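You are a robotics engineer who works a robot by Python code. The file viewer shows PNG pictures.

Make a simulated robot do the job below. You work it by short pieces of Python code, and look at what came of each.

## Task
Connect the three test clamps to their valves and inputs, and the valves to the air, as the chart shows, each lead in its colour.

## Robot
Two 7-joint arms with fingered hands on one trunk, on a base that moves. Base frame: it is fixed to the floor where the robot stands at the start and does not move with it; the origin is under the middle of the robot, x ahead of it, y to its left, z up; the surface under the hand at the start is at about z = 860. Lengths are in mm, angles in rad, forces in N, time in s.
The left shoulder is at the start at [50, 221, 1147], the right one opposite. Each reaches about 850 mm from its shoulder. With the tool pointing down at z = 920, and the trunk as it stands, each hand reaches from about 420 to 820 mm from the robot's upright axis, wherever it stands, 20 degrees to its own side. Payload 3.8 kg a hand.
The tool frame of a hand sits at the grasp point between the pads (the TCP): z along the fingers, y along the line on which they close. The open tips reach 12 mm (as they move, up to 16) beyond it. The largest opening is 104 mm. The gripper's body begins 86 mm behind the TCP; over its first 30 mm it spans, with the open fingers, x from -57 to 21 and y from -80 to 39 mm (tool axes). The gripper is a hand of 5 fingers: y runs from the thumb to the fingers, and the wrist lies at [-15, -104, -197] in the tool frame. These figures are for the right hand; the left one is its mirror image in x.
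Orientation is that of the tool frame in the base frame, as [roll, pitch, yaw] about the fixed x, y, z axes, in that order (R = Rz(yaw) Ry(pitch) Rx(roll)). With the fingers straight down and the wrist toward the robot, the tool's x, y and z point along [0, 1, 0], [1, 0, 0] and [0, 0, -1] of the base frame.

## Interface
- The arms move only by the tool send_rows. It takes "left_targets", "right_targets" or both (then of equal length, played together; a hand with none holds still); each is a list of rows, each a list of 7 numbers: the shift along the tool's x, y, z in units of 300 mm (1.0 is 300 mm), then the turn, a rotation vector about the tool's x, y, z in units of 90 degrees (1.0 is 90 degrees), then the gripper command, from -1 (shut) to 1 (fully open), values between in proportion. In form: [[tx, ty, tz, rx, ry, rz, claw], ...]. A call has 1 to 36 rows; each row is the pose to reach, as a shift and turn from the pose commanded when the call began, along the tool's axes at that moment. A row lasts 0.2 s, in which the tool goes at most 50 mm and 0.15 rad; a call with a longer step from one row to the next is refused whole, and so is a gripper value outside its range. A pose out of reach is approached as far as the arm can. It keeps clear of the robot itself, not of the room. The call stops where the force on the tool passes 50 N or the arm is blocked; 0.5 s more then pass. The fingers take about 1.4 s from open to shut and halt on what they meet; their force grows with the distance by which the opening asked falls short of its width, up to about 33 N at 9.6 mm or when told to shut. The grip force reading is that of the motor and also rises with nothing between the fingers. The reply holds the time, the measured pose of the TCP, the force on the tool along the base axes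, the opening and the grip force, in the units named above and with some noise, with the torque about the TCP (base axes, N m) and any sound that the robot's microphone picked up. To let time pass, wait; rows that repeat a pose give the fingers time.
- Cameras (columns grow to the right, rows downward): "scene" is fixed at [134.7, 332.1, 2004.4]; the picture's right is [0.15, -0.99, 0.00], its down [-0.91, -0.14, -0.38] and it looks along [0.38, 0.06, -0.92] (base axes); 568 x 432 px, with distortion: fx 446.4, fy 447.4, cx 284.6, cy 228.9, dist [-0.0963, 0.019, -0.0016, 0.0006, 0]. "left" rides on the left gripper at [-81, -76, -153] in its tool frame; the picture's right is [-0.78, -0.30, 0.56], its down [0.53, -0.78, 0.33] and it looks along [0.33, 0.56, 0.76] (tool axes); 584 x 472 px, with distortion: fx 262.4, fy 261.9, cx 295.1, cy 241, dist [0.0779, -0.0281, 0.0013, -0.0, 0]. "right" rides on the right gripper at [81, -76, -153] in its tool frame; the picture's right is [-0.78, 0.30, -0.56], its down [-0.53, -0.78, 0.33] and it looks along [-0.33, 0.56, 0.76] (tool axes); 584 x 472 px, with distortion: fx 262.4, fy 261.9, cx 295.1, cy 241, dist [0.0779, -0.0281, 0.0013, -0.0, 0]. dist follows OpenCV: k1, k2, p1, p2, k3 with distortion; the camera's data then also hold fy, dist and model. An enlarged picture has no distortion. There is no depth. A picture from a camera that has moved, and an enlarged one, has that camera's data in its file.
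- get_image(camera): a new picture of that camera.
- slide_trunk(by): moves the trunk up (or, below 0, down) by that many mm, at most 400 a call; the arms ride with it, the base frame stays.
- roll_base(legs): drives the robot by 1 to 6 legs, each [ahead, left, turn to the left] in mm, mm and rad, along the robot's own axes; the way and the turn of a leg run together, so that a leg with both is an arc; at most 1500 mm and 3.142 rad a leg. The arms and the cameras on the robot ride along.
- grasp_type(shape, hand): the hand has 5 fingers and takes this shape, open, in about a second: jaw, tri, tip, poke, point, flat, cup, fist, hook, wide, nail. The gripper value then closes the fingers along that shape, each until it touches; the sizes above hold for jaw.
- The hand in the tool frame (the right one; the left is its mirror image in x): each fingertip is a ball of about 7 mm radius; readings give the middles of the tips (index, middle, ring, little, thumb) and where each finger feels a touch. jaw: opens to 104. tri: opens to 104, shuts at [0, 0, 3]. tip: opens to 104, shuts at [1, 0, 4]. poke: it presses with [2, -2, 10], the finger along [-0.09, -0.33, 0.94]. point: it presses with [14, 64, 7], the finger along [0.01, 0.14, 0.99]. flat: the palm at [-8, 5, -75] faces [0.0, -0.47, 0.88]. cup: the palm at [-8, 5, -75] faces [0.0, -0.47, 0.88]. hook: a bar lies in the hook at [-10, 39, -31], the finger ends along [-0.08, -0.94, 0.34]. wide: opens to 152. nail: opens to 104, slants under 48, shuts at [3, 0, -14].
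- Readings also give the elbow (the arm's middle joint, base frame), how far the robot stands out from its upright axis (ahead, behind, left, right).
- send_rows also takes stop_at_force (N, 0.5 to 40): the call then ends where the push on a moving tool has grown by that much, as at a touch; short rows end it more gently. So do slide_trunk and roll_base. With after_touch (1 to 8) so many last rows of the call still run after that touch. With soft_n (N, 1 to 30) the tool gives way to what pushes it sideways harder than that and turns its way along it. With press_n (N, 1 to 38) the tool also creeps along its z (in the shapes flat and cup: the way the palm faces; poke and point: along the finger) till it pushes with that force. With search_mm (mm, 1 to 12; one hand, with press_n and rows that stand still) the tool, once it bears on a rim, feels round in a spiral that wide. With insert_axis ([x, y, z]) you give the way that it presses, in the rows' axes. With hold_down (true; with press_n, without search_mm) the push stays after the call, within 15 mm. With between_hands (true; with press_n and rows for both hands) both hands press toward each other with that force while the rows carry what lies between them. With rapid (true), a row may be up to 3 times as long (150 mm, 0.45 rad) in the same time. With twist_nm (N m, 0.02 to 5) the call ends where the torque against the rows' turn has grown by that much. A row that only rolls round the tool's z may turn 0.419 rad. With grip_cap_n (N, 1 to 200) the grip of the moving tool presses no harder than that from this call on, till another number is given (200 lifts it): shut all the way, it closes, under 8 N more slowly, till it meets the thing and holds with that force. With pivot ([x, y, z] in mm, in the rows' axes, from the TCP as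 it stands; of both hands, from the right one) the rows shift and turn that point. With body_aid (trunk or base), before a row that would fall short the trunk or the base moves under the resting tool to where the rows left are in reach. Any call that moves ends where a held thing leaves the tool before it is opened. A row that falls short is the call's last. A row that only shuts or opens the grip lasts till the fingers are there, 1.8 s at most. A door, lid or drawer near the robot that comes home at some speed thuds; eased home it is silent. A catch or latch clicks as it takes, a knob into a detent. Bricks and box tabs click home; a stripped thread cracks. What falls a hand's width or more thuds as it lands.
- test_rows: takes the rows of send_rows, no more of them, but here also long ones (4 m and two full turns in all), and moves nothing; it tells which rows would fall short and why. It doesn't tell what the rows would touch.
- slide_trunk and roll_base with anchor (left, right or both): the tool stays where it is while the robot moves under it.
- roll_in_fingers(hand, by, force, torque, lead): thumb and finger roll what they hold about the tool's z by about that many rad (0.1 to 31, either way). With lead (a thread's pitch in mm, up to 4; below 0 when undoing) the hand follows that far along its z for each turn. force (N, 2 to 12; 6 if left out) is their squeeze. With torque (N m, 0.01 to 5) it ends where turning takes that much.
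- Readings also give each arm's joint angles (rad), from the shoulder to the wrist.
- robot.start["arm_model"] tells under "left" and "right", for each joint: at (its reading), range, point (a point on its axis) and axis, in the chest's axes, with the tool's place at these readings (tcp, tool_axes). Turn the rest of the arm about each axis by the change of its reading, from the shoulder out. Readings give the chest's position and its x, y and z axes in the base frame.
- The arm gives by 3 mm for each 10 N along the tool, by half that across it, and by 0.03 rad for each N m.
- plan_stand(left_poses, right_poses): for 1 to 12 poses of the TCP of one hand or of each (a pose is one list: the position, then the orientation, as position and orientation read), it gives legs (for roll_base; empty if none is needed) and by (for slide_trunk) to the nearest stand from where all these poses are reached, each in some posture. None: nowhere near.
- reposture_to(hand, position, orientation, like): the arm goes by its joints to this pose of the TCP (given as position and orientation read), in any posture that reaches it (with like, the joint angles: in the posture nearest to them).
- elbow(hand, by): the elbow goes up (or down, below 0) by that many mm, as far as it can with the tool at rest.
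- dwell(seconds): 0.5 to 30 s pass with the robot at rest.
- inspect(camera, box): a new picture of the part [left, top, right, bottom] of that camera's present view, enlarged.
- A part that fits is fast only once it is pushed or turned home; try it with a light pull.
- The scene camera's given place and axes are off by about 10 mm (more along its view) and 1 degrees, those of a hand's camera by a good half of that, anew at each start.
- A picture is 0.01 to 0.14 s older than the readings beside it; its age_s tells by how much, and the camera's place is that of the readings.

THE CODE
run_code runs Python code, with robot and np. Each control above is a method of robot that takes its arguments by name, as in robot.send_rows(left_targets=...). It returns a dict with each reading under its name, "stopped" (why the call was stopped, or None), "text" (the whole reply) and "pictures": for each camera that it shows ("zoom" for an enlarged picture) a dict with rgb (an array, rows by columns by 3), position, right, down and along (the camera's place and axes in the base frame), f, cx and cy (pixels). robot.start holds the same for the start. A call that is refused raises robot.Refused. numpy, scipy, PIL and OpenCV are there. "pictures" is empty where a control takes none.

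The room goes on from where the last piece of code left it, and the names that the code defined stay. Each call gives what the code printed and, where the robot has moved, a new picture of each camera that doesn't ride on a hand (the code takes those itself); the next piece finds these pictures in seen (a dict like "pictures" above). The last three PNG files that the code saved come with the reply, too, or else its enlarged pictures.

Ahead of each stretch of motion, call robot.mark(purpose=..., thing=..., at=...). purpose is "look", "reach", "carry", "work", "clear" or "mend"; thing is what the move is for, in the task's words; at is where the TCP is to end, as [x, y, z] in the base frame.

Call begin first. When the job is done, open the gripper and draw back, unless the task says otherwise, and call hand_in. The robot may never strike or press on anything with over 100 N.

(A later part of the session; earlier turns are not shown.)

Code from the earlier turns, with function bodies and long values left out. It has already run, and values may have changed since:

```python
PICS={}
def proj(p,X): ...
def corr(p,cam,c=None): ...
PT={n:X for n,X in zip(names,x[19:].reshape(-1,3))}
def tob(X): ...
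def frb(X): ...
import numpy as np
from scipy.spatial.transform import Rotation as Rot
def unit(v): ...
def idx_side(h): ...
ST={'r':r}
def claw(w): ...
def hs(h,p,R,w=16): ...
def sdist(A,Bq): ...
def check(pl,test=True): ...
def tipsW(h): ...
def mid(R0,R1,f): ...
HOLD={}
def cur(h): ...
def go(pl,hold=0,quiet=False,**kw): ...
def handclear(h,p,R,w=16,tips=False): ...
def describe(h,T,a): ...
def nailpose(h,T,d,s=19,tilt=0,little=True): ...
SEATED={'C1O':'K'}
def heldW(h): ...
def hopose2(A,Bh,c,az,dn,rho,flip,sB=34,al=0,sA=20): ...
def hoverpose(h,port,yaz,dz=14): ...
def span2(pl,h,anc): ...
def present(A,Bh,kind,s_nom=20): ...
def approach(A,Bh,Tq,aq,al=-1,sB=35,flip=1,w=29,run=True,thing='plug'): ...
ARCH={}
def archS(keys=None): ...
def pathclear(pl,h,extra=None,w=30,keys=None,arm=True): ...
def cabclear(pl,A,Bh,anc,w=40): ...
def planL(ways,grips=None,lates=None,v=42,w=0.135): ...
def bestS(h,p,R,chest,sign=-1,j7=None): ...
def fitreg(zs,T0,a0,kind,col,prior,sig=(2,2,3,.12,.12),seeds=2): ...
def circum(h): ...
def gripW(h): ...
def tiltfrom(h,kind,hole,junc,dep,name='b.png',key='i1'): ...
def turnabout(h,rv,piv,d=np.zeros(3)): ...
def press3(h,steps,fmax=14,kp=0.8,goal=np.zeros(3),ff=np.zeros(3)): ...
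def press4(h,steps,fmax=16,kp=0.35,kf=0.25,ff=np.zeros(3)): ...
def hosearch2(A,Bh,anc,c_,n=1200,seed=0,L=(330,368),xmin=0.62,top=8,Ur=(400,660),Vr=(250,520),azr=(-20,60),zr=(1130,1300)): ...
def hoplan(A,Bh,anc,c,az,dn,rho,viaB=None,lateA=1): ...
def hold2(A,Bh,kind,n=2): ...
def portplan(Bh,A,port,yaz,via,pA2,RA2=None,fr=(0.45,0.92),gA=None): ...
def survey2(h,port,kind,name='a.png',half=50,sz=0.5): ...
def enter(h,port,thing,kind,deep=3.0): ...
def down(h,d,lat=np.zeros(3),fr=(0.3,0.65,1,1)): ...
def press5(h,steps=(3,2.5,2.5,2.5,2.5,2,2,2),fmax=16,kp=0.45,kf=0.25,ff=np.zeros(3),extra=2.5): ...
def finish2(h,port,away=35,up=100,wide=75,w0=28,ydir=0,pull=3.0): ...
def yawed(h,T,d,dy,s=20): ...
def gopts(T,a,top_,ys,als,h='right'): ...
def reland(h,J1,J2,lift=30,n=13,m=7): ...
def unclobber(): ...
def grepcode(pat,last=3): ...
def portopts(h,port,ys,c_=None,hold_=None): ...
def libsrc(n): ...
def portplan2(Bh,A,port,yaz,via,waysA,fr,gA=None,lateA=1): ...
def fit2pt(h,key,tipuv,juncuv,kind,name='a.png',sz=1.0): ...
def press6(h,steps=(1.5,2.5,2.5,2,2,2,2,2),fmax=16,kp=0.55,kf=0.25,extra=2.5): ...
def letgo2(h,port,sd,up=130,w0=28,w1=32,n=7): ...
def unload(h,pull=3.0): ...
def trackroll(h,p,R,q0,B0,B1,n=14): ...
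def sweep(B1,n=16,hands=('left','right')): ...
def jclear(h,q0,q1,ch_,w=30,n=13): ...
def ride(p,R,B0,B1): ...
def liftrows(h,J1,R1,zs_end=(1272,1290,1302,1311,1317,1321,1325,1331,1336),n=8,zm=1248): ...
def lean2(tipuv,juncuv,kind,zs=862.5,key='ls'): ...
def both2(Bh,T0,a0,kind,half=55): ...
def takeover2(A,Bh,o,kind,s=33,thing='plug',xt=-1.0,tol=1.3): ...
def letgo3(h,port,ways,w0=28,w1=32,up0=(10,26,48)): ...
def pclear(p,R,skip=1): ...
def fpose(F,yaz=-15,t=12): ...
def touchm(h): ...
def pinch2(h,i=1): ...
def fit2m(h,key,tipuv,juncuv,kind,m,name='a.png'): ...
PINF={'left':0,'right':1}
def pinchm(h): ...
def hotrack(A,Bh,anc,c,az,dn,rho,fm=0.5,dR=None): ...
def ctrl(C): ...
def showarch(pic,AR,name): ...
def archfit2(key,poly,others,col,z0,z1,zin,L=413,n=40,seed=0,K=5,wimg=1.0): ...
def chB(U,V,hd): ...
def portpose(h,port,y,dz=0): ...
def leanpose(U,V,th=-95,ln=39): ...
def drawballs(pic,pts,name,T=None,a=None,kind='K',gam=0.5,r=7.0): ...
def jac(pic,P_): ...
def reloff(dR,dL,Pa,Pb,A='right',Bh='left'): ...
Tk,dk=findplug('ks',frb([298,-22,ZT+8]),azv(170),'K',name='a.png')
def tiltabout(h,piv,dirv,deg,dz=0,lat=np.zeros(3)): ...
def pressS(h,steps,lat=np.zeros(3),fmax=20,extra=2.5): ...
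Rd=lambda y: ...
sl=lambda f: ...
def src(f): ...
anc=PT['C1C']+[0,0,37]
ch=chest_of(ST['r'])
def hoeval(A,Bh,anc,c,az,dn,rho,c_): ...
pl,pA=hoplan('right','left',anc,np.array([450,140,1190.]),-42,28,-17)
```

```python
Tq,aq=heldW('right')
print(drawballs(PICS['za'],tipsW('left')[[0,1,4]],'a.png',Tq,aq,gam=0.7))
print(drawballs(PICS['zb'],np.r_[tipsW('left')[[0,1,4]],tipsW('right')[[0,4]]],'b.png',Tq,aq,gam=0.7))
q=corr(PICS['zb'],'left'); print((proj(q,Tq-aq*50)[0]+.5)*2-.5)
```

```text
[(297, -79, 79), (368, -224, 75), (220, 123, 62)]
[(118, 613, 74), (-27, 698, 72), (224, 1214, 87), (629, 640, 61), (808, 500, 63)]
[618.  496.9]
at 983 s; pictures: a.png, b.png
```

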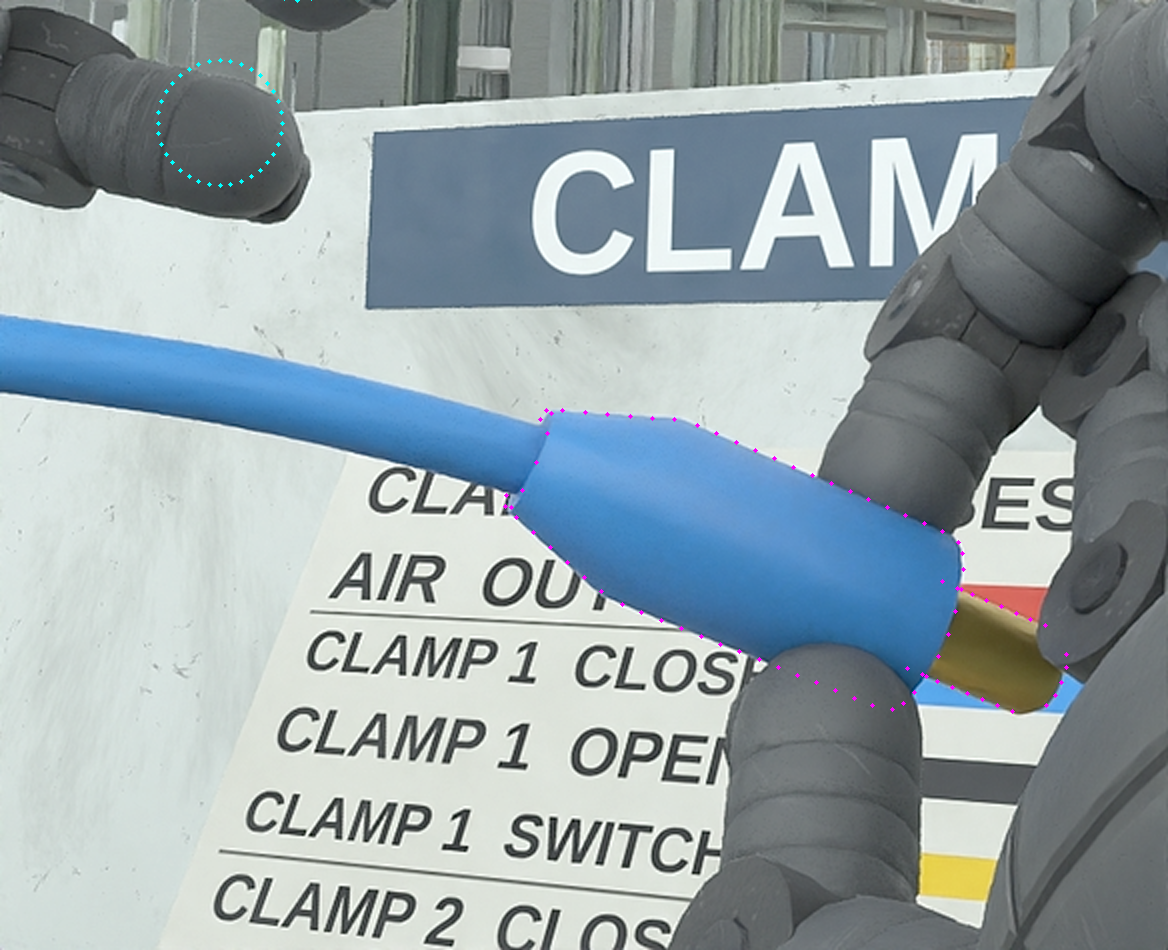

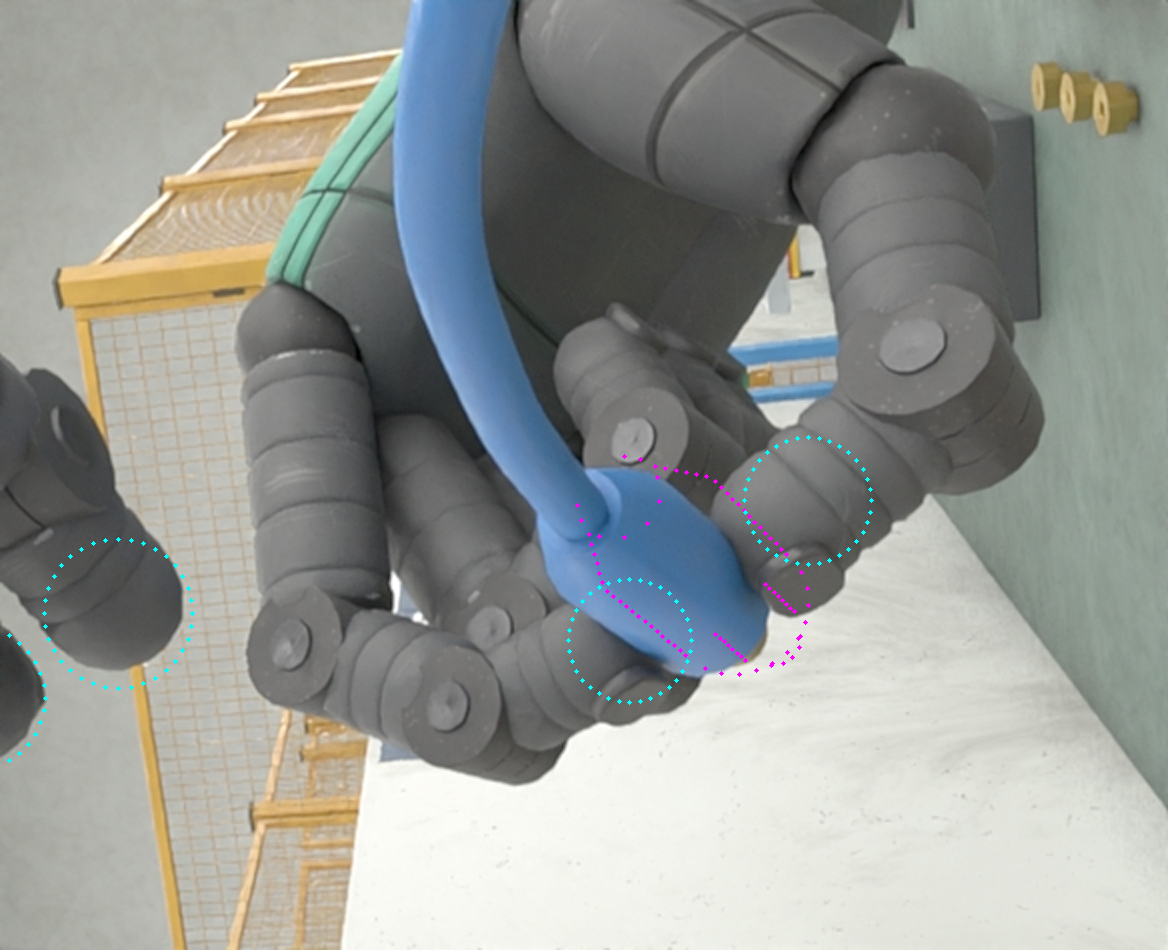

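```python
PICS['zright']=PICS['za']; PICS['zleft']=PICS['zb']
dl=reloff((12,23),(-33,22),tipsW('left')[4],Tq-aq*50)
print(cur('left')[1].T@dl)
pl=approach('right','left',Tq+dl,aq,sB=35,run=False)
```

```text
shift [ 3.3 -1.6 -2.5] res [-0.  3.  2.  0.]
[ 3.3 -1.6 -2.5]
left N 8 clear 0 (99.0, 'table', [-8.5, 26.017857142857146, 3.0]) track (0.23, 0.21, 51) [1.18, 0.97, -0.55, 1.37, 2.46, -1.36, -2.1]
arm-arm 7 11
every row is in reach
left fingertips at the last pose, as now bent (base frame): [[402.0, 184.0, 1198.0], [411.0, 184.0, 1213.0], [397.0, 249.0, 1239.0], [399.0, 254.0, 1250.0], [436.0, 227.0, 1188.0]]
at 983 s; pictures: scene
```

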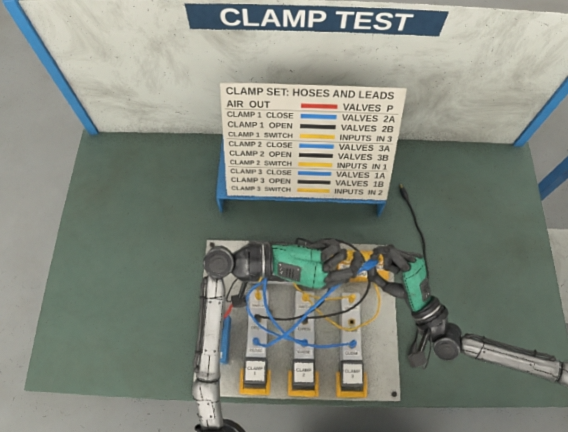

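```python
dl=cur('left')[1]@np.array([3.0,-1.1,-2.6])
pl=approach('right','left',Tq+dl,aq,sB=35,thing='second blue plug')
Tq,aq=heldW('right')
o=both2('left',Tq,aq,'K')
TA,aA=o['right']
print(drawballs(PICS['zright'],tipsW('left')[[0,1,4]]-dl,'a.png',TA,aA,gam=0.7))
print(drawballs(PICS['zleft'],tipsW('left')[[0,1,4]],'b.png',TA+dl,aA,gam=0.7))
describe('left',TA+dl,aA)
```

```text
left N 8 clear 0 (99.0, 'table', [-8.5, 26.017857142857146, 3.0]) track (0.23, 0.21, 51) [1.18, 0.97, -0.55, 1.38, 2.46, -1.36, -2.1]
arm-arm 7 11
every row is in reach
left fingertips at the last pose, as now bent (base frame): [[401.0, 184.0, 1198.0], [410.0, 184.0, 1213.0], [397.0, 249.0, 1239.0], [398.0, 253.0, 1250.0], [435.0, 227.0, 1188.0]]
["left joints allow a turn about the tool's z of: [1.396, -1.745]"]
err [-0.3  0.1  1. ] 0.005 t 984.9 None [] left [ 439.2  154.5 1199.2] F [0.3, 0.4, -0.3] w 30.3 g 0.1 tips [-8.6, 20.8, 4.2] [-0.1, -22.9, 3.4] touch []
t 984.9 None [] right [ 458.5  151.3 1187.6] F [-0.2, -0.6, -0.3] w 10.0 g 11.9 tips [3.0, 11.1, -13.7] [2.9, -13.6, -14.8] touch [[2.9, 7.3, -14.1], [2.7, -9.5, -15.1]]
score 40 left tip(tool) [-1.5  0.6 40.7] alpha -1.0 ay -1.0 s 36.8 off [-2.1  2.3  0.1] tip(bench) [ 461.3  127.7 1182.5] tilt 68.7
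score 28 left tip(tool) [ 1.   4.7 39.7] alpha 0.2 ay 1.6 s 36.0 off [ 1.1  4.8 -0.1] tip(bench) [ 459.2  125.5 1186.4] tilt 68.5
[(620, 501, 129), (697, 236, 122), (385, 572, 102)]
[(522, 177, 103), (331, 306, 100), (622, 848, 117)]
left tip(tool) [ 1.5 -0.5 38.1] alpha -1.0 ay -1.0 s 34.3 off [0.9 1.2 0. ] tip(bench) [ 461.9  130.2 1185.7] tilt 68.7
at 985 s; pictures: scene, a.png, b.png
```

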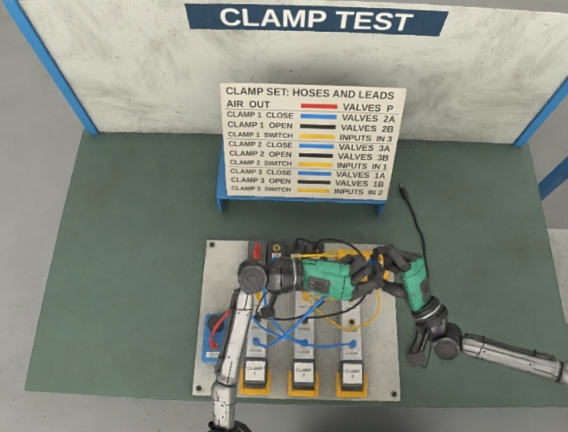

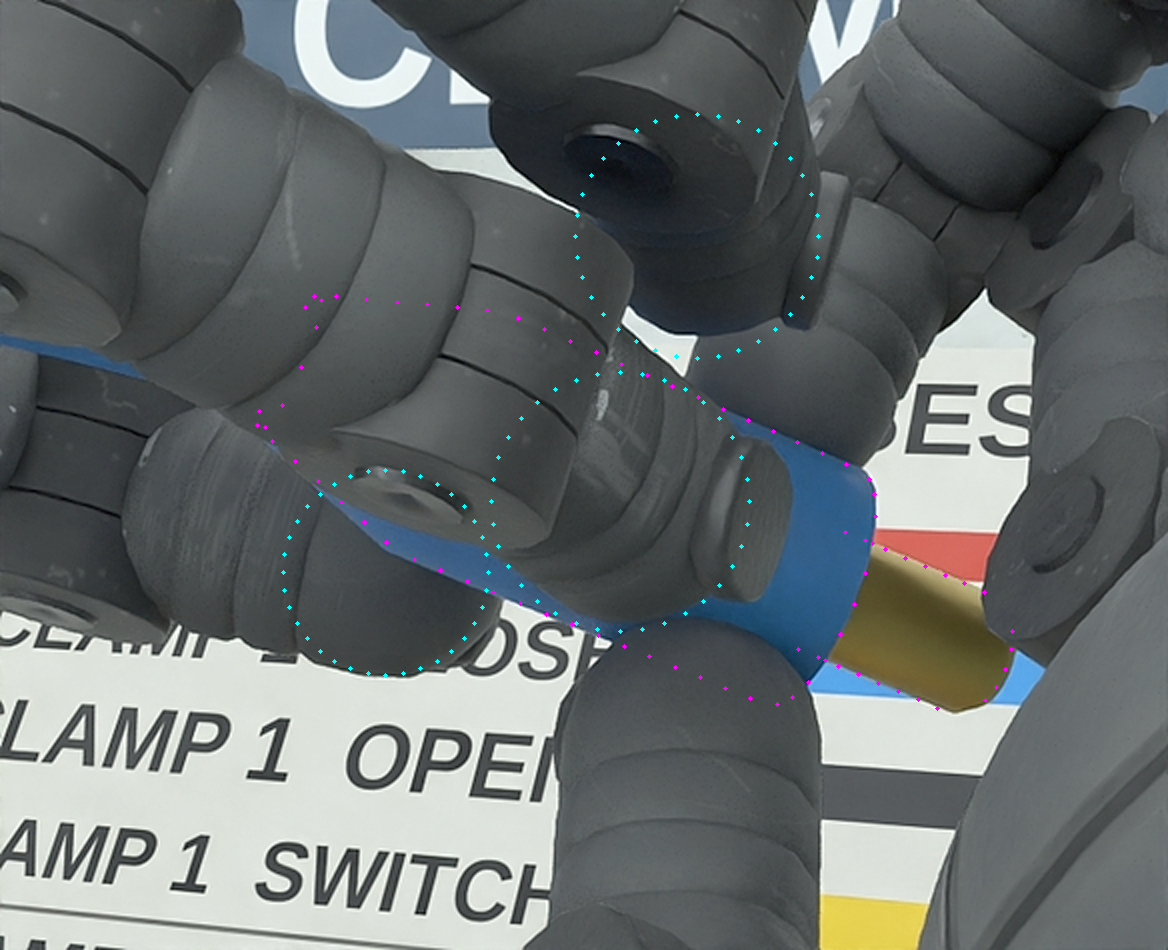

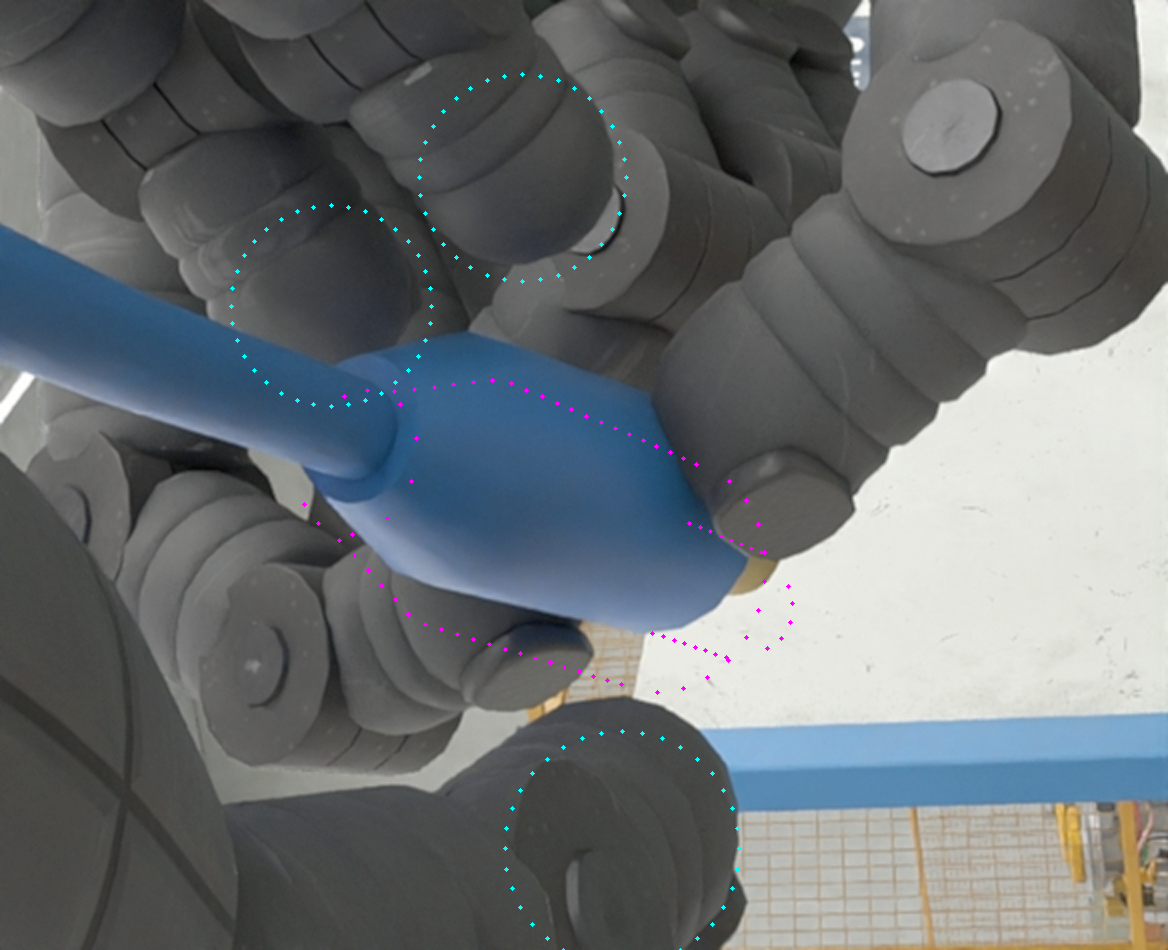

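```python
d2=reloff((2,-6),(0,-20),tipsW('left')[4],TA-aA*35)
describe('left',TA+dl+d2,aA)
oo={'left':(TA+dl+d2,aA),'right':(TA+dl+d2,aA)}
print(takeover2('right','left',oo,'K',thing='second blue plug',xt=-0.3,s=33.5))
```

```text
shift [-0.8  1.  -0.3] res [ 0.  2.  2. -0.]
left tip(tool) [ 0.7  0.5 37.8] alpha -1.0 ay -1.0 s 34.0 off [0.1 2.2 0. ] tip(bench) [ 460.7  129.8 1185.5] tilt 68.7
corr [-0.1  1.2  0.5]
t 986.6 None [] left [ 439.4  154.7 1199.2] F [-1.0, -0.5, 0.0] w 6.0 g 12.9 tips [-10.1, 10.3, 4.5] [0.2, -11.8, 3.4] touch [[-5.7, 7.1, 4.3], [5.2, 6.4, 7.0], [-0.3, -6.4, 2.5]]
t 986.6 None [] right [ 459.1  151.6 1187.2] F [0.7, -0.4, -0.7] w 10.0 g 12.0 tips [3.0, 11.1, -13.7] [2.9, -14.6, -15.4] touch [[3.0, 6.5, -13.9], [2.7, -8.8, -14.7]]
[-1.7  0.8  3.8]
t 988.1 None [] right [ 459.   151.4 1187.6] F [-0.1, 0.4, 0.6] w 30.3 g 0.0 tips [1.8, 21.4, -14.3] [2.8, -22.4, -15.0] touch []
t 988.1 None [] left [ 439.6  154.7 1198.9] F [-0.1, -0.5, 0.0] w 6.0 g 12.7 tips [-10.1, 10.3, 4.5] [0.2, -11.8, 3.4] touch [[-6.6, 6.6, 3.7], [4.2, 5.8, 6.7], [0.4, -6.5, 2.5]]
left tip(tool) [ 0.8  1.  37.6] alpha -0.9 ay -1.0 s 33.9 off [0.7 2.6 0. ] tip(bench) [ 460.7  129.8 1185.5] tilt 68.7
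score 53 left tip(tool) [-0.8  1.1 39.1] alpha -2.1 ay -0.2 s 35.4 off [-1.6  2.2  0.1] tip(bench) [ 460.8  128.7 1183.6] tilt 70.0
score 55 left tip(tool) [-0.8  1.1 39.1] alpha -1.9 ay -0.1 s 35.4 off [-1.5  2.1  0.1] tip(bench) [ 460.8  128.7 1183.6] tilt 69.9
(array([-1.7,  0.8,  3.8]), np.float64(12.705123157589808)) [12.2 12.7 13.1]
True
at 988 s; pictures: scene, a.png, b.png
```

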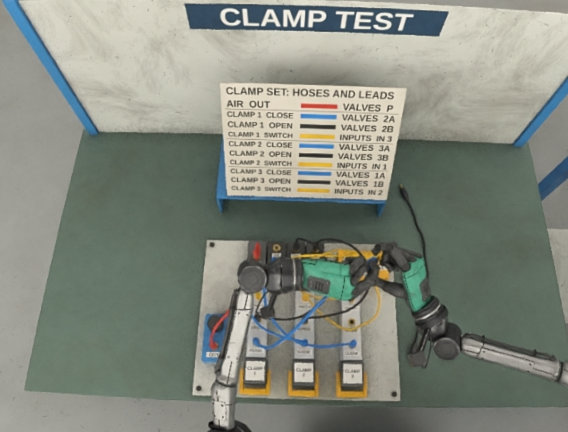

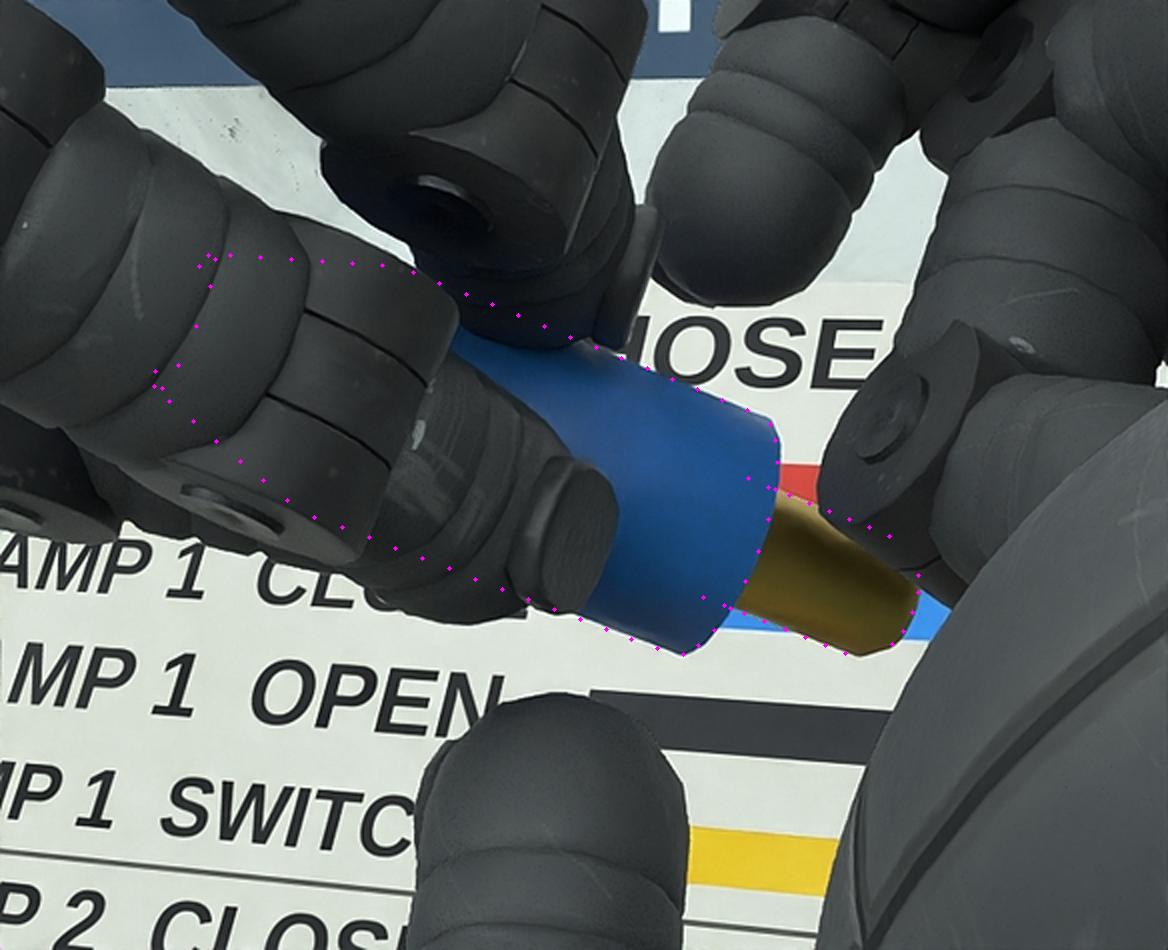

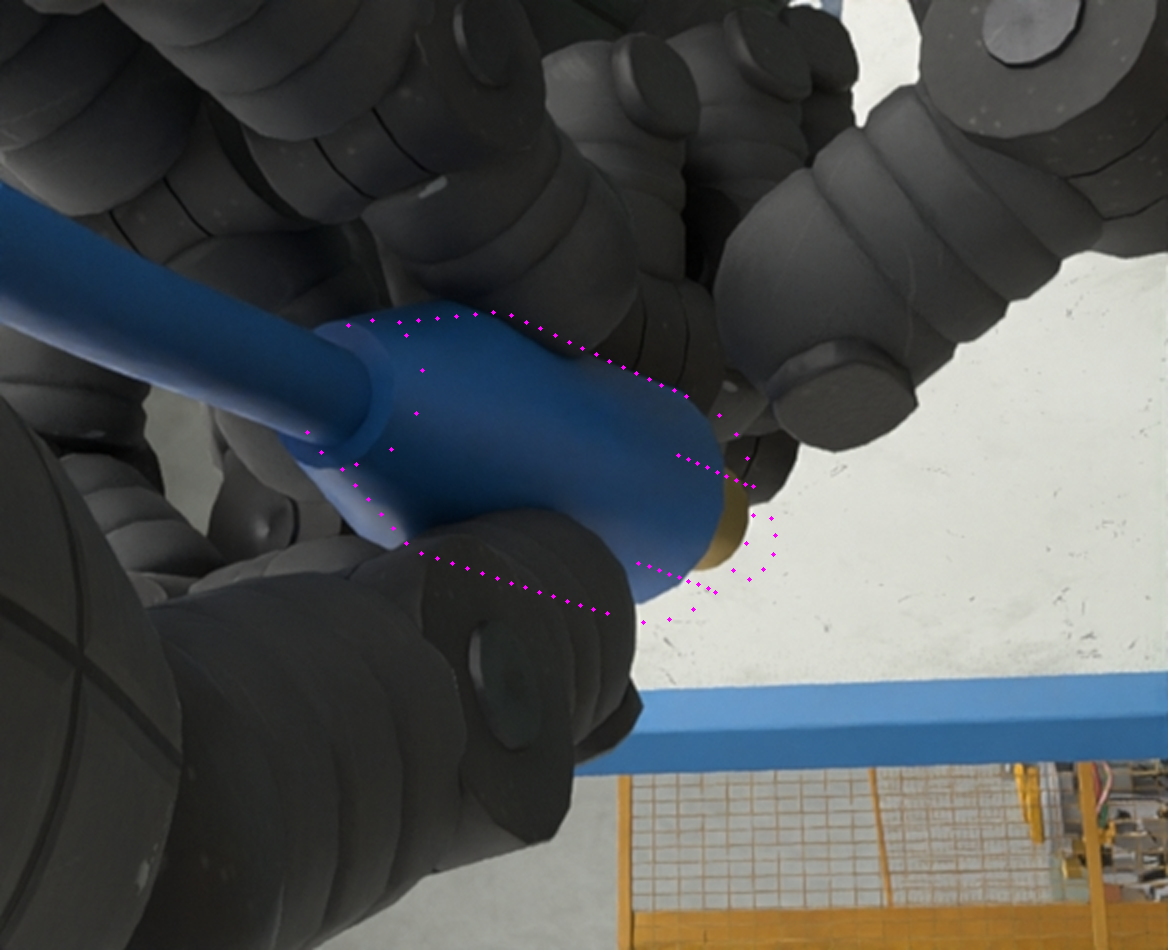

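```python
PINF['left']=0
T,a=fit2pt('left','zleft',(713,519),(335,394),'K',sz=2.5)
print(circum('left'))
P2=tob(PT['2A']); print(P2)
for k in ('B1','Y2','Y3','K1','K2','B2'):
    C=np.array([tob(x[:3]) for x in ARCH[k]]); m=(abs(C[:,1]-P2[1])<75)&(C[:,0]>440); print(k,C[m][::2].round().astype(int).tolist())
portopts('left','2A',(20,10,0,-10,-20,-30,-40),hold_=HOLD['left'])
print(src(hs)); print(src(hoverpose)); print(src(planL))
```

```text
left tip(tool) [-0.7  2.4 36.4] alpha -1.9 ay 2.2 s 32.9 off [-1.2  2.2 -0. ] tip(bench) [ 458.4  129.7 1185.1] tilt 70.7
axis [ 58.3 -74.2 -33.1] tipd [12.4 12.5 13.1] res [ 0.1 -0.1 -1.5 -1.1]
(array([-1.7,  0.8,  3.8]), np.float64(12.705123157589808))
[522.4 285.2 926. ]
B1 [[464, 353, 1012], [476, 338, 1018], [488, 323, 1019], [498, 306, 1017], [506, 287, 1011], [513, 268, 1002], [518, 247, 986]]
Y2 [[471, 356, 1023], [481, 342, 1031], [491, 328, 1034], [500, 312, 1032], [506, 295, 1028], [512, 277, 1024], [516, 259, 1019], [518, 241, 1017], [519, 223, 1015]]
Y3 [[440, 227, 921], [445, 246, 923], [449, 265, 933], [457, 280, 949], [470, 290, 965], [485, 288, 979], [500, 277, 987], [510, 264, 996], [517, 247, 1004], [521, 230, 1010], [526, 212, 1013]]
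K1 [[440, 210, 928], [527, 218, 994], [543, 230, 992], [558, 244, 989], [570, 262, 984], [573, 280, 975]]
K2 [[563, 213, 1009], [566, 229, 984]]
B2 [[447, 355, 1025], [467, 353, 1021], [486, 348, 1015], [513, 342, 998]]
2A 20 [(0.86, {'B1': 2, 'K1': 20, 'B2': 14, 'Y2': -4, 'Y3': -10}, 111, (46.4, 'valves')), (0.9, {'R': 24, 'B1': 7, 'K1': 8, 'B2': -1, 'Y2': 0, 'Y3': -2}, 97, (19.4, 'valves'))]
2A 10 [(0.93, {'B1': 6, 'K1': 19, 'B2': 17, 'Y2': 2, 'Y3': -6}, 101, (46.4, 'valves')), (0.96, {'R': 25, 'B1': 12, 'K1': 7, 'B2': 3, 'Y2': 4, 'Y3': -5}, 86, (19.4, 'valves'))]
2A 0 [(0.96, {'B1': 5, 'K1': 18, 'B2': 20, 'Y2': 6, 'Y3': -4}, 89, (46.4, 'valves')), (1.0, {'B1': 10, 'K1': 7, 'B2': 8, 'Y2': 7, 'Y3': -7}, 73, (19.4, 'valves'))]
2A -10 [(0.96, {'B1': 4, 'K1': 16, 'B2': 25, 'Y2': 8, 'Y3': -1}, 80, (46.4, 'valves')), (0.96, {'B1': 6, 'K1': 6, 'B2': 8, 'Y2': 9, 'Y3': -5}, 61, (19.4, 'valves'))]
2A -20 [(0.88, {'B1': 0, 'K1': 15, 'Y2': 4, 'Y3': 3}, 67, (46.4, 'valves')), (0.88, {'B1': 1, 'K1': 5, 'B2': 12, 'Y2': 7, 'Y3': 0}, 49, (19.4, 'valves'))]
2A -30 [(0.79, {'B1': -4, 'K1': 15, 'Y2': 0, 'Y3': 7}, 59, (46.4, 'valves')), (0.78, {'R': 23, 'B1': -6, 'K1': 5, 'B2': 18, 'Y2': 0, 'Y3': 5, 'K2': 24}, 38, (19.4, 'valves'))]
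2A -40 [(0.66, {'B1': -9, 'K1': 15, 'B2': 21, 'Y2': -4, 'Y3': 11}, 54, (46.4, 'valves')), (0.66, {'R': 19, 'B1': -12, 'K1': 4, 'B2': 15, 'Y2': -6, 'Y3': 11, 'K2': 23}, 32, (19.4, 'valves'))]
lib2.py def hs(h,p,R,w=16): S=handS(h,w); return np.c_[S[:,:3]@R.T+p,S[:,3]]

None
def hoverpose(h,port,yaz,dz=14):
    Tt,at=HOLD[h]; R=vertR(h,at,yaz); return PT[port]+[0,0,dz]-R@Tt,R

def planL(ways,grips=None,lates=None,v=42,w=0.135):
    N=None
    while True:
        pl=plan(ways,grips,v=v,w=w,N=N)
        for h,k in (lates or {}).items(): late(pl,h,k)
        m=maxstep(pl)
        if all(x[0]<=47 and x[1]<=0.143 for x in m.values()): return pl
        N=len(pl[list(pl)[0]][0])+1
at 988 s; pictures: a.png
```

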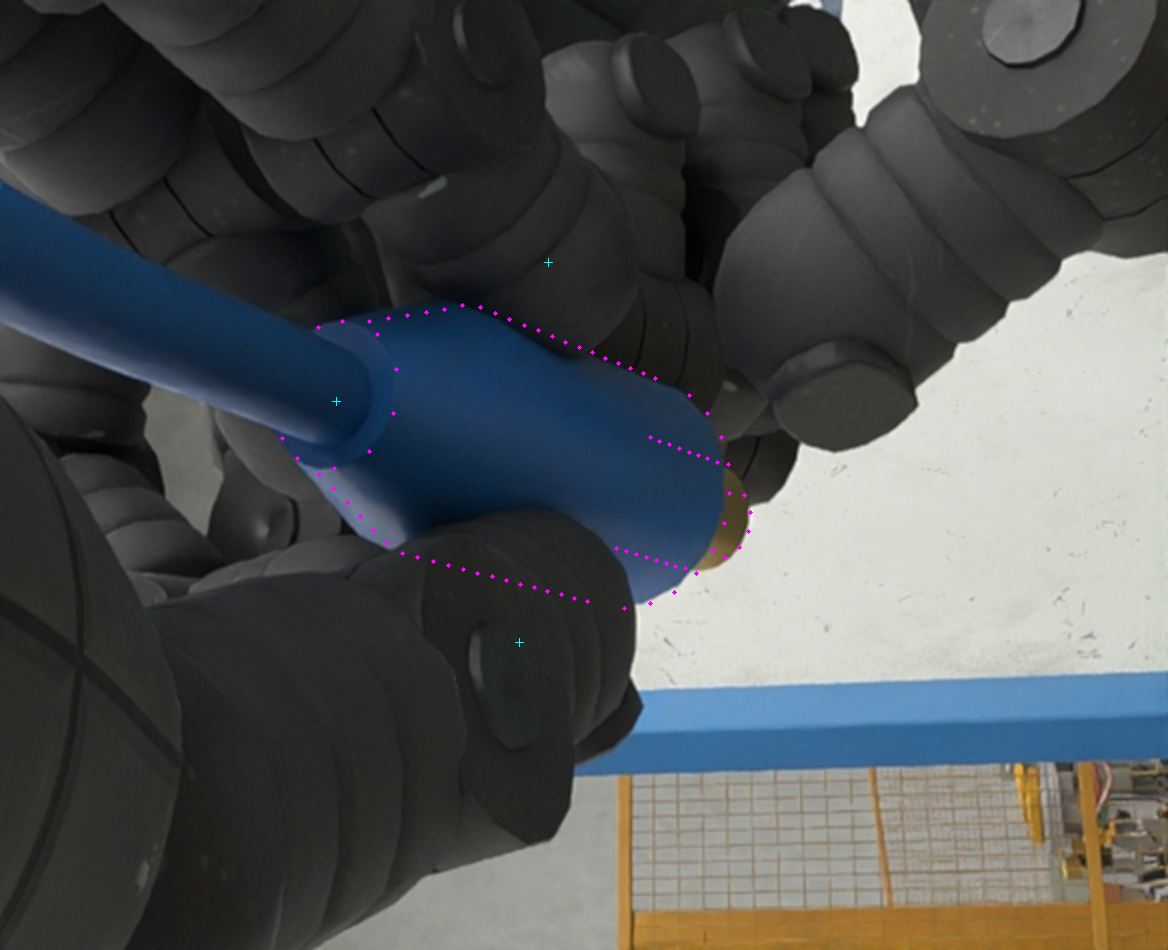

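```python
print(tob(Tk),np.degrees(np.arctan2(*tob(dk)[[1,0]])))
pkK,RkK=nailpose('right',Tk,dk,20,0); print(tob(pkK),tob(RkK[:,1]))
print('here',bestS('right',pkK,RkK,ch))
out=[]
for U in (-60,-133,-200,-260,-330):
    for V in (-33,60,150,250,350):
        for hd in (-0.07,-0.25,-0.45,-0.7):
            s,q=bestS('right',pkK,RkK,chB(U,V,hd)); out.append((s,U,V,hd,None if q is None else q.round(1).tolist()))
out.sort(key=lambda x:-x[0])
for o_ in out[:25]: print(o_)
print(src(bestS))
```

```text
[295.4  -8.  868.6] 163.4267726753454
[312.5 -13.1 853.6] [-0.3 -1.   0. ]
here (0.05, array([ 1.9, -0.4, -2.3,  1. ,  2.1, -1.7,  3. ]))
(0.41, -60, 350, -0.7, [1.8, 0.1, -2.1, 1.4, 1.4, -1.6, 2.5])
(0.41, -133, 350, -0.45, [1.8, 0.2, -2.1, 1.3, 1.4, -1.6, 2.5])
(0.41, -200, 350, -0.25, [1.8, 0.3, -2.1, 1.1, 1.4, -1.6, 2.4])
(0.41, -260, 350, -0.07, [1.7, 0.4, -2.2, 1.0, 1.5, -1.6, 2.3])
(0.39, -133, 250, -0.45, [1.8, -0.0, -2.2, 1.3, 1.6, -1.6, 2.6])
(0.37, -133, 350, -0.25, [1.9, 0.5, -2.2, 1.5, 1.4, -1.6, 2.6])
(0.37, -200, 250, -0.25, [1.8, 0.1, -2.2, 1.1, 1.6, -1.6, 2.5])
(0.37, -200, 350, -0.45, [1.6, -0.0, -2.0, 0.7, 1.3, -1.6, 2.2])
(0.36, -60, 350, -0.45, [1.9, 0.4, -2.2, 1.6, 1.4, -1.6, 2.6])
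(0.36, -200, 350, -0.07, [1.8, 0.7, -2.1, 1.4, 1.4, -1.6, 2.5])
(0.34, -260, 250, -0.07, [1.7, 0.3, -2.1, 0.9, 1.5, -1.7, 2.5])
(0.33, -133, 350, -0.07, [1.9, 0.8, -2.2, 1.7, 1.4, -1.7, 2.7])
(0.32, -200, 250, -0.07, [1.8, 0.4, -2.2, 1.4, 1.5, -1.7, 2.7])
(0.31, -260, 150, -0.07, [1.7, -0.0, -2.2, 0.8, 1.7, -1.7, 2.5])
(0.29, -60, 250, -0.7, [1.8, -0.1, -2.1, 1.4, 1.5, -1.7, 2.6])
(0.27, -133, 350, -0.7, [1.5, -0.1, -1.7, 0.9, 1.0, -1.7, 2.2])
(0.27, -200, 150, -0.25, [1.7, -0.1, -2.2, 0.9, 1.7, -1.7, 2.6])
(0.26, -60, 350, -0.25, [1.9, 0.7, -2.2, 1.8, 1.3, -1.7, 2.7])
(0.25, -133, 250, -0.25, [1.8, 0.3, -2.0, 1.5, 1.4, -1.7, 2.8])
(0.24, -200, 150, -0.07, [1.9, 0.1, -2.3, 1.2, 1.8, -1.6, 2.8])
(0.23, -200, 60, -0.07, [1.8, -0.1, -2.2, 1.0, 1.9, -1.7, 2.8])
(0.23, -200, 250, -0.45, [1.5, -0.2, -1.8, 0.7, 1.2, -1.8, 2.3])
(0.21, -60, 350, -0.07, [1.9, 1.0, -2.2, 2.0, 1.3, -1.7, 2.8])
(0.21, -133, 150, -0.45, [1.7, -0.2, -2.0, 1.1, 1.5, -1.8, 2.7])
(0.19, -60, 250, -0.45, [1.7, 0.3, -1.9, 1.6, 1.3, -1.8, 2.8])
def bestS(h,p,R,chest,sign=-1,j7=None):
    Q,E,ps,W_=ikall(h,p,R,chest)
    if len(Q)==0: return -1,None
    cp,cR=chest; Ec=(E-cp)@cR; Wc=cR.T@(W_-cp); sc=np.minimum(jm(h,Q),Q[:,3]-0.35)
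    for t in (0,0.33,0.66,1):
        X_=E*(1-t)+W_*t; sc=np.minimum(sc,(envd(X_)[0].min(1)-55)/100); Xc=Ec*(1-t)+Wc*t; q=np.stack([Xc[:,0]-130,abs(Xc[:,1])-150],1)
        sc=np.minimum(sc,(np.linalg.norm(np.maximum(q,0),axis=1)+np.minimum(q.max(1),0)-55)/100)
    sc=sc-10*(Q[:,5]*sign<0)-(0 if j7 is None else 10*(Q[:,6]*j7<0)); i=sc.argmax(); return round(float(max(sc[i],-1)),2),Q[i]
at 988 s; pictures: none, as the robot has not moved
```

```python
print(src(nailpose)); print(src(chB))
print([ (j['range']) for j in robot.start['arm_model']['right']['joints']] if 'joints' in robot.start['arm_model']['right'] else robot.start['arm_model']['right'].keys())
print(ch[0], tob(ch[0]))
for sk in (0,8,15):
    Rs_=Rot.from_rotvec([0,0,np.radians(sk)]).as_matrix()@RkK
    for dz in (-60,0,60,120):
        c2=(ch[0]+[0,0,dz],ch[1]); s,q=bestS('right',pkK,Rs_,c2); s2,q2=bestS('right',pkK,Rs_,c2,sign=1)
        print(sk,dz,s,None if q is None else q.round(2).tolist(),'|',s2,None if q2 is None else q2.round(2).tolist())
```

```text
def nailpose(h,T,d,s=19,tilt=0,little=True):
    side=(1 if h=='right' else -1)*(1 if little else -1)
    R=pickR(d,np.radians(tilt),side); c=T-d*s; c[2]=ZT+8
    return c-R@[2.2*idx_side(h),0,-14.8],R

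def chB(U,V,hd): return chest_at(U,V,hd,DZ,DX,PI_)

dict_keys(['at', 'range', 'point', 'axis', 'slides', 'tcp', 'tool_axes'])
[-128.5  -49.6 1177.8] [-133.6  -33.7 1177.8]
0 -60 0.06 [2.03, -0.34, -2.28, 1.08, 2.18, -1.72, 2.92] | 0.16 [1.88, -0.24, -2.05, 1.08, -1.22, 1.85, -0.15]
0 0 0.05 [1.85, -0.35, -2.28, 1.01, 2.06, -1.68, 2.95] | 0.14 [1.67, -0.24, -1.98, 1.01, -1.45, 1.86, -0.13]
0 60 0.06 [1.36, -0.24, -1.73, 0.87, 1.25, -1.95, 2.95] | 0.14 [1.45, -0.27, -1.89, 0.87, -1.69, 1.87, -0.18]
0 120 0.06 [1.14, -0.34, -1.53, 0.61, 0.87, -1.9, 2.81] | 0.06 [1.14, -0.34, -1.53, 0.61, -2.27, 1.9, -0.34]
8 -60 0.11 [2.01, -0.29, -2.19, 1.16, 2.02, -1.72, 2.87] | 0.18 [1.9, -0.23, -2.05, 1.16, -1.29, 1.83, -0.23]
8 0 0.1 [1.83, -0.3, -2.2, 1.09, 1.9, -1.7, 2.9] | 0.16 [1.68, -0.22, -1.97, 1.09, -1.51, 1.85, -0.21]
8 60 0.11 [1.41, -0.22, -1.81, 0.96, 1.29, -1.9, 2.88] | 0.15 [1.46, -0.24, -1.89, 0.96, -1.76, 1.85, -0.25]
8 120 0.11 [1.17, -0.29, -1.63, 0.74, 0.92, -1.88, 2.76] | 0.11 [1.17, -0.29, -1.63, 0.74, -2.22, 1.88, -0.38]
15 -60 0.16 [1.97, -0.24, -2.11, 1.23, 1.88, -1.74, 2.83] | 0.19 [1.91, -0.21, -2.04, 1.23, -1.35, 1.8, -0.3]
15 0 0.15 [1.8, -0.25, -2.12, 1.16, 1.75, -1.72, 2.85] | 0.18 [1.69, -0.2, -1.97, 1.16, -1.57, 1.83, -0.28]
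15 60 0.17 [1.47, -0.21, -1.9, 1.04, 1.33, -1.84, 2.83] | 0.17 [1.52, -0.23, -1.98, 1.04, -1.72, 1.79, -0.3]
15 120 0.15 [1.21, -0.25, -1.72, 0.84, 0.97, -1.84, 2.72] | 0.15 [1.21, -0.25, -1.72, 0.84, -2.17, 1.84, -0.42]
at 988 s; pictures: none, as the robot has not moved
```

```python
print(np.array(robot.start['arm_model']['right']['range']).round(2).tolist())
for tl in (-15,-8,0,8,15):
    pk_,Rk_=nailpose('right',Tk,dk,20,tl)
    print(tl,tob(Rk_[:,2]*100),handclear('right',pk_,Rk_,24))
    for (U,V,hd) in ((-133,-33,-0.07),(-170,60,-0.15),(-180,130,-0.2),(-200,200,-0.2)):
        s,q=bestS('right',pk_,Rk_,chB(U,V,hd)); print('   ',(U,V,hd),s,None if q is None else q.round(2).tolist())
print(grepcode('nailpose\\(')[-12:] if grepcode('nailpose\\(') else '')
```

```text
[[-1.15, 2.97], [-0.4, 2.57], [-2.57, 2.57], [0.03, 2.51], [-2.86, 2.86], [-2.01, 2.01], [-3.0, 3.0]]
-15 [ 24.8  -7.4 -96.6] (-1.8, 'plate', [2.0, -31.0, -21.0])
    (-133, -33, -0.07) -1.0 [1.67, -0.23, -1.99, 1.18, -1.61, 1.85, 0.13]
    (-170, 60, -0.15) -1.0 [1.75, -0.1, -2.07, 1.25, -1.63, 1.74, -0.01]
    (-180, 130, -0.2) 0.03 [1.44, 0.12, -1.66, 1.33, 0.98, -1.98, 2.94]
    (-200, 200, -0.2) 0.14 [1.52, 0.27, -1.74, 1.35, 1.02, -1.86, 2.85]
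-8 [ 13.3  -4.  -99. ] (-1.5, 'plate', [2.0, -31.0, -21.0])
    (-133, -33, -0.07) -1.0 [1.67, -0.23, -1.98, 1.12, -1.53, 1.85, 0.01]
    (-170, 60, -0.15) 0.07 [1.98, -0.31, -2.45, 1.17, 2.04, -1.49, 2.93]
    (-180, 130, -0.2) 0.12 [1.58, 0.08, -1.83, 1.24, 1.26, -1.88, 2.88]
    (-200, 200, -0.2) 0.22 [1.65, 0.2, -1.92, 1.25, 1.29, -1.77, 2.78]
0 [   0.    0. -100.] (-1.3, 'plate', [2.0, -31.0, -21.0])
    (-133, -33, -0.07) 0.04 [1.86, -0.35, -2.28, 1.02, 2.06, -1.68, 2.96]
    (-170, 60, -0.15) 0.18 [1.82, -0.2, -2.23, 1.05, 1.86, -1.68, 2.82]
    (-180, 130, -0.2) 0.26 [1.84, -0.09, -2.25, 1.11, 1.8, -1.64, 2.74]
    (-200, 200, -0.2) 0.36 [1.8, 0.07, -2.19, 1.12, 1.65, -1.65, 2.63]
8 [-13.3   4.  -99. ] (-1.2, 'plate', [2.0, -31.0, -21.0])
    (-133, -33, -0.07) 0.12 [1.69, -0.28, -2.06, 0.89, 1.87, -1.85, 2.86]
    (-170, 60, -0.15) 0.2 [1.74, -0.2, -2.16, 0.9, 1.85, -1.79, 2.67]
    (-180, 130, -0.2) 0.27 [1.8, -0.13, -2.25, 0.96, 1.88, -1.71, 2.57]
    (-200, 200, -0.2) 0.29 [1.8, -0.01, -2.28, 0.94, 1.82, -1.68, 2.45]
15 [-24.8   7.4 -96.6] (-1.2, 'plate', [2.0, -31.0, -21.0])
    (-133, -33, -0.07) 0.08 [1.65, -0.32, -2.08, 0.75, 1.93, -1.91, 2.72]
    (-170, 60, -0.15) 0.14 [1.69, -0.26, -2.17, 0.72, 1.9, -1.87, 2.51]
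    (-180, 130, -0.2) 0.21 [1.74, -0.18, -2.27, 0.78, 1.93, -1.8, 2.41]
    (-200, 200, -0.2) 0.24 [1.73, -0.08, -2.28, 0.74, 1.87, -1.77, 2.28]
##### code480
T,d=findplug('bs',Tb,db,'K',name='b.png'); pk,Rk=nailpose('right',T,d,20,0)
pl=plan({'right':[(pk+[0,0,90],mid(R0,Rk,0.85)),(pk+[0,0,30],Rk)]},{'right':claw(24)})
go(pl,hold=1); print(np.round(ST['r']['right_joint angles'],2))
T,d,pk,Rk=tfit('right',T,d,'K')
##### code511
print(tob(Tk),np.degrees(np.arctan2(*tob(dk)[[1,0]])))
pkK,RkK=nailpose('right',Tk,dk,20,0); print(tob(pkK),tob(RkK[:,1]))
print('here',bestS('right',pkK,RkK,ch))
out=[]
for U in (-60,-133,-200,-260,-330):
    for V in (-33,60,150,250,350):
        for hd in (-0.07,-0.25,-0.45,-0.7):
            s,q=bestS('right',pkK,RkK,chB(U,V,hd)); out.append((s,U,V,hd,None if q is None else q.round(1).tolist()))
out.sort(key=lambda x:-x[0])
for o_ in out[:25]: print(o_)
print(src(bestS))
##### code513
print(np.array(robot.start['arm_model']['right']['range']).round(2).tolist())
for tl in (-15,-8,0,8,15):
    pk_,Rk_=nailpose('right',Tk,dk,20,tl)
    print(tl,tob(Rk_[:,2]*100),handclear('right',pk_,Rk_,24))
    for (U,V,hd) in ((-133,-33,-0.07),(-170,60,-0.15),(-180,130,-0.2),(-200,200,-0.2)):
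        s,q=bestS('right',pk_,Rk_,chB(U,V,hd)); print('   ',(U,V,hd),s,None if q is None else q.round(2).tolist())
print(grepcode('nailpose\\(')[-12:] if grepcode('nailpose\\(') else '')
at 988 s; pictures: none, as the robot has not moved
```

```python
print(grepcode('hoverpose\\(\'left\',\'3B\''))
pL,RL=cur('left'); pR,RR=cur('right'); Tl,al=heldW('left')
pH,RH=hoverpose('left','2A',-15); print(tob(pH))
wL=[(pL-al*40+[0,0,6],RL),(frb([470,235,1190]),mid(RL,RH,0.45)),(frb([530,277,1125]),mid(RL,RH,0.9)),(frb([543,285,1065]),RH),(frb([542,285,1020]),RH),(frb([533,285,994]),RH),(pH,RH)]
Rw=Rot.from_rotvec([0,0,np.radians(35)]).as_matrix()@RkK
wR=[(pR-RR[:,2]*40,RR),(frb([455,10,1195]),mid(RR,Rw,0.3)),(frb([430,-90,1140]),mid(RR,Rw,0.7)),(frb([410,-135,1080]),Rw)]
pl=planL({'left':wL,'right':wR},{'right':claw(28)},{'right':1},v=36); check(pl)
pathclear(pl,'left',None,16,arm=False)
print('tip',[round(sdist(np.r_[(p_+R_@HOLD['left'][0]),4][None],archS())) for p_,R_ in zip(pl['left'][0],pl['left'][1].as_matrix())])
print(span2(pl,'left',anc))
print([round(sdist(hs('left',pa,Ra,16),hs('right',pb,Rb,30))) for pa,Ra,pb,Rb in zip(pl['left'][0],pl['left'][1].as_matrix(),pl['right'][0],pl['right'][1].as_matrix())])
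print([tob(p_).round().astype(int).tolist() for p_ in pl['left'][0]])
```

```text
##### code464
T,a=fit2pt('left','zleft',(699,526),(305,374),'K',name=None) if False else heldW('left')
RRr=frame(z=-eZ,y=azv(-55)); pRr=frb([450,-230,1080]); print(bestS('right',pRr,RRr,ch))
pA_,RA_=CMD['right']; waysA=[(frb([520,-70,1200]),mid(RA_,RRr,0.4)),(pRr,RRr)]
pB_,RB_=CMD['left']; aw=heldW('left')[1]; pH,RH=hoverpose('left','3B',-48)
wB=[(pB_-aw*20,RB_),(pB_-aw*40,RB_),(frb([535,185,1215]),mid(RB_,RH,0.4)),(frb([598,232,1135]),mid(RB_,RH,0.9)),(frb([612,242,1065]),RH),(frb([610,242,1015]),RH)]
pl=planL({'left':wB,'right':[(pA_-RA_[:,2]*40,RA_)]+waysA},None,{'right':1},v=40); check(pl); print(span2(pl,'left',anc)); pathclear(pl,'left',None,16,arm=True)
Tt,at=HOLD['left']; o_=[]
for p_,R_,q_,S_ in zip(pl['left'][0],pl['left'][1].as_matrix(),pl['right'][0],pl['right'][1].as_matrix()):
    P_=np.array([np.r_[p_+R_@(Tt-at*k),r_] for k,r_ in ((3,4),(18,8),(28,8))]); HA=hs('right',q_,S_,30); o_.append((round(sdist(hs('left',p_,R_,16),HA)),round(sdist(P_,HA))))
print(o_[:8])
##### code465
pH,RH=hoverpose('left','3B',-40); R1=hoverpose('left','3B',-22)[1]
portopts('left','3B',[-20,-30,-40,-50],ch,HOLD['left'])
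wB=[(pB_-aw*20,RB_),(pB_-aw*40,RB_),(frb([530,185,1215]),mid(RB_,R1,0.4)),(frb([590,232,1135]),mid(RB_,R1,0.9)),(frb([606,240,1065]),R1),(frb([606,240,1015]),R1)]
pl=planL({'left':wB,'right':[(pA_-RA_[:,2]*40,RA_)]+waysA},None,{'right':1},v=40); check(pl); print(span2(pl,'left',anc)); pathclear(pl,'left',None,16,arm=True)
print('tip',[round(sdist(np.r_[(p_+R_@HOLD['left'][0]),4][None],archS())) for p_,R_ in zip(pl['left'][0],pl['left'][1].as_matrix())])
None
[521.9 287.2 976.5]
left N 25 clear 24 (46.6, 'valves', [8.5, 15.0, 3.0]) track (0.53, 0.39, 57) [1.17, 0.88, -0.72, 1.27, 1.15, -1.26, -0.0]
right N 25 clear 0 (99.0, 'table', [2.0, 21.942857142857143, -14.0]) track (1010.45, 0.01, 141) [2.35, 0.07, -2.2, 1.31, 1.84, -1.65, 2.14]
arm-arm 0 16
right hand would fall short: row 8, 9, 10, 11, 12, 13, 14, 15, 16, 17, 18, 19, 20, 21, 22, 23, 24, 25 (row 8: joint 5 at its end (1 is at the shoulder); short by 12.0 mm and 0.087 rad; another posture of the arm reaches the last pose; with body_aid the robot looks for a place from which the rows are in reach)
left fingertips at the last pose, as now bent (base frame): [[494.0, 334.0, 970.0], [496.0, 352.0, 970.0], [487.0, 373.0, 1039.0], [489.0, 385.0, 1043.0], [474.0, 347.0, 972.0]]
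right fingertips at the last pose, as now bent (base frame): [[436.0, -103.0, 1092.0], [416.0, -84.0, 1126.0], [399.0, -89.0, 1134.0], [388.0, -93.0, 1142.0], [417.0, -63.0, 1093.0]]
[[98, 99], [100, 99], [99, 99], [108, 99], [119, 99], [131, 99], [144, 99], [156, 99], [159, 99], [153, 99], [147, 99], [142, 99], [137, 99], [129, 99], [121, 99], [113, 99], [103, 99], [91, 99], [77, 99], [53, 99], [27, 99], [6, 98], [-8, 68], [-3, 52], [1, 47]]
tip [138, 153, 160, 157, 152, 147, 141, 136, 131, 126, 122, 118, 115, 112, 103, 93, 82, 70, 56, 36, 25, 27, 26, 39, 44]
[336, 331, 320, 316, 314, 313, 312, 312, 311, 310, 308, 306, 304, 303, 301, 298, 295, 291, 285, 274, 261, 248, 233, 221, 216]
[16, 37, 55, 65, 83, 106, 128, 144, 158, 174, 194, 217, 229, 221, 213, 207, 203, 201, 201, 203, 208, 217, 226, 234, 237]
[[434, 163, 1203], [420, 179, 1214], [419, 202, 1216], [425, 210, 1213], [432, 215, 1210], [439, 219, 1207], [445, 222, 1204], [452, 225, 1201], [459, 228, 1197], [466, 232, 1192], [474, 238, 1188], [481, 243, 1183], [488, 249, 1177], [496, 254, 1171], [503, 259, 1164], [511, 264, 1156], [518, 269, 1146], [526, 274, 1134], [533, 279, 1117], [540, 283, 1091], [543, 285, 1059], [542, 285, 1028], [535, 285, 998], [526, 286, 981], [522, 287, 976]]
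at 988 s; pictures: scene
```

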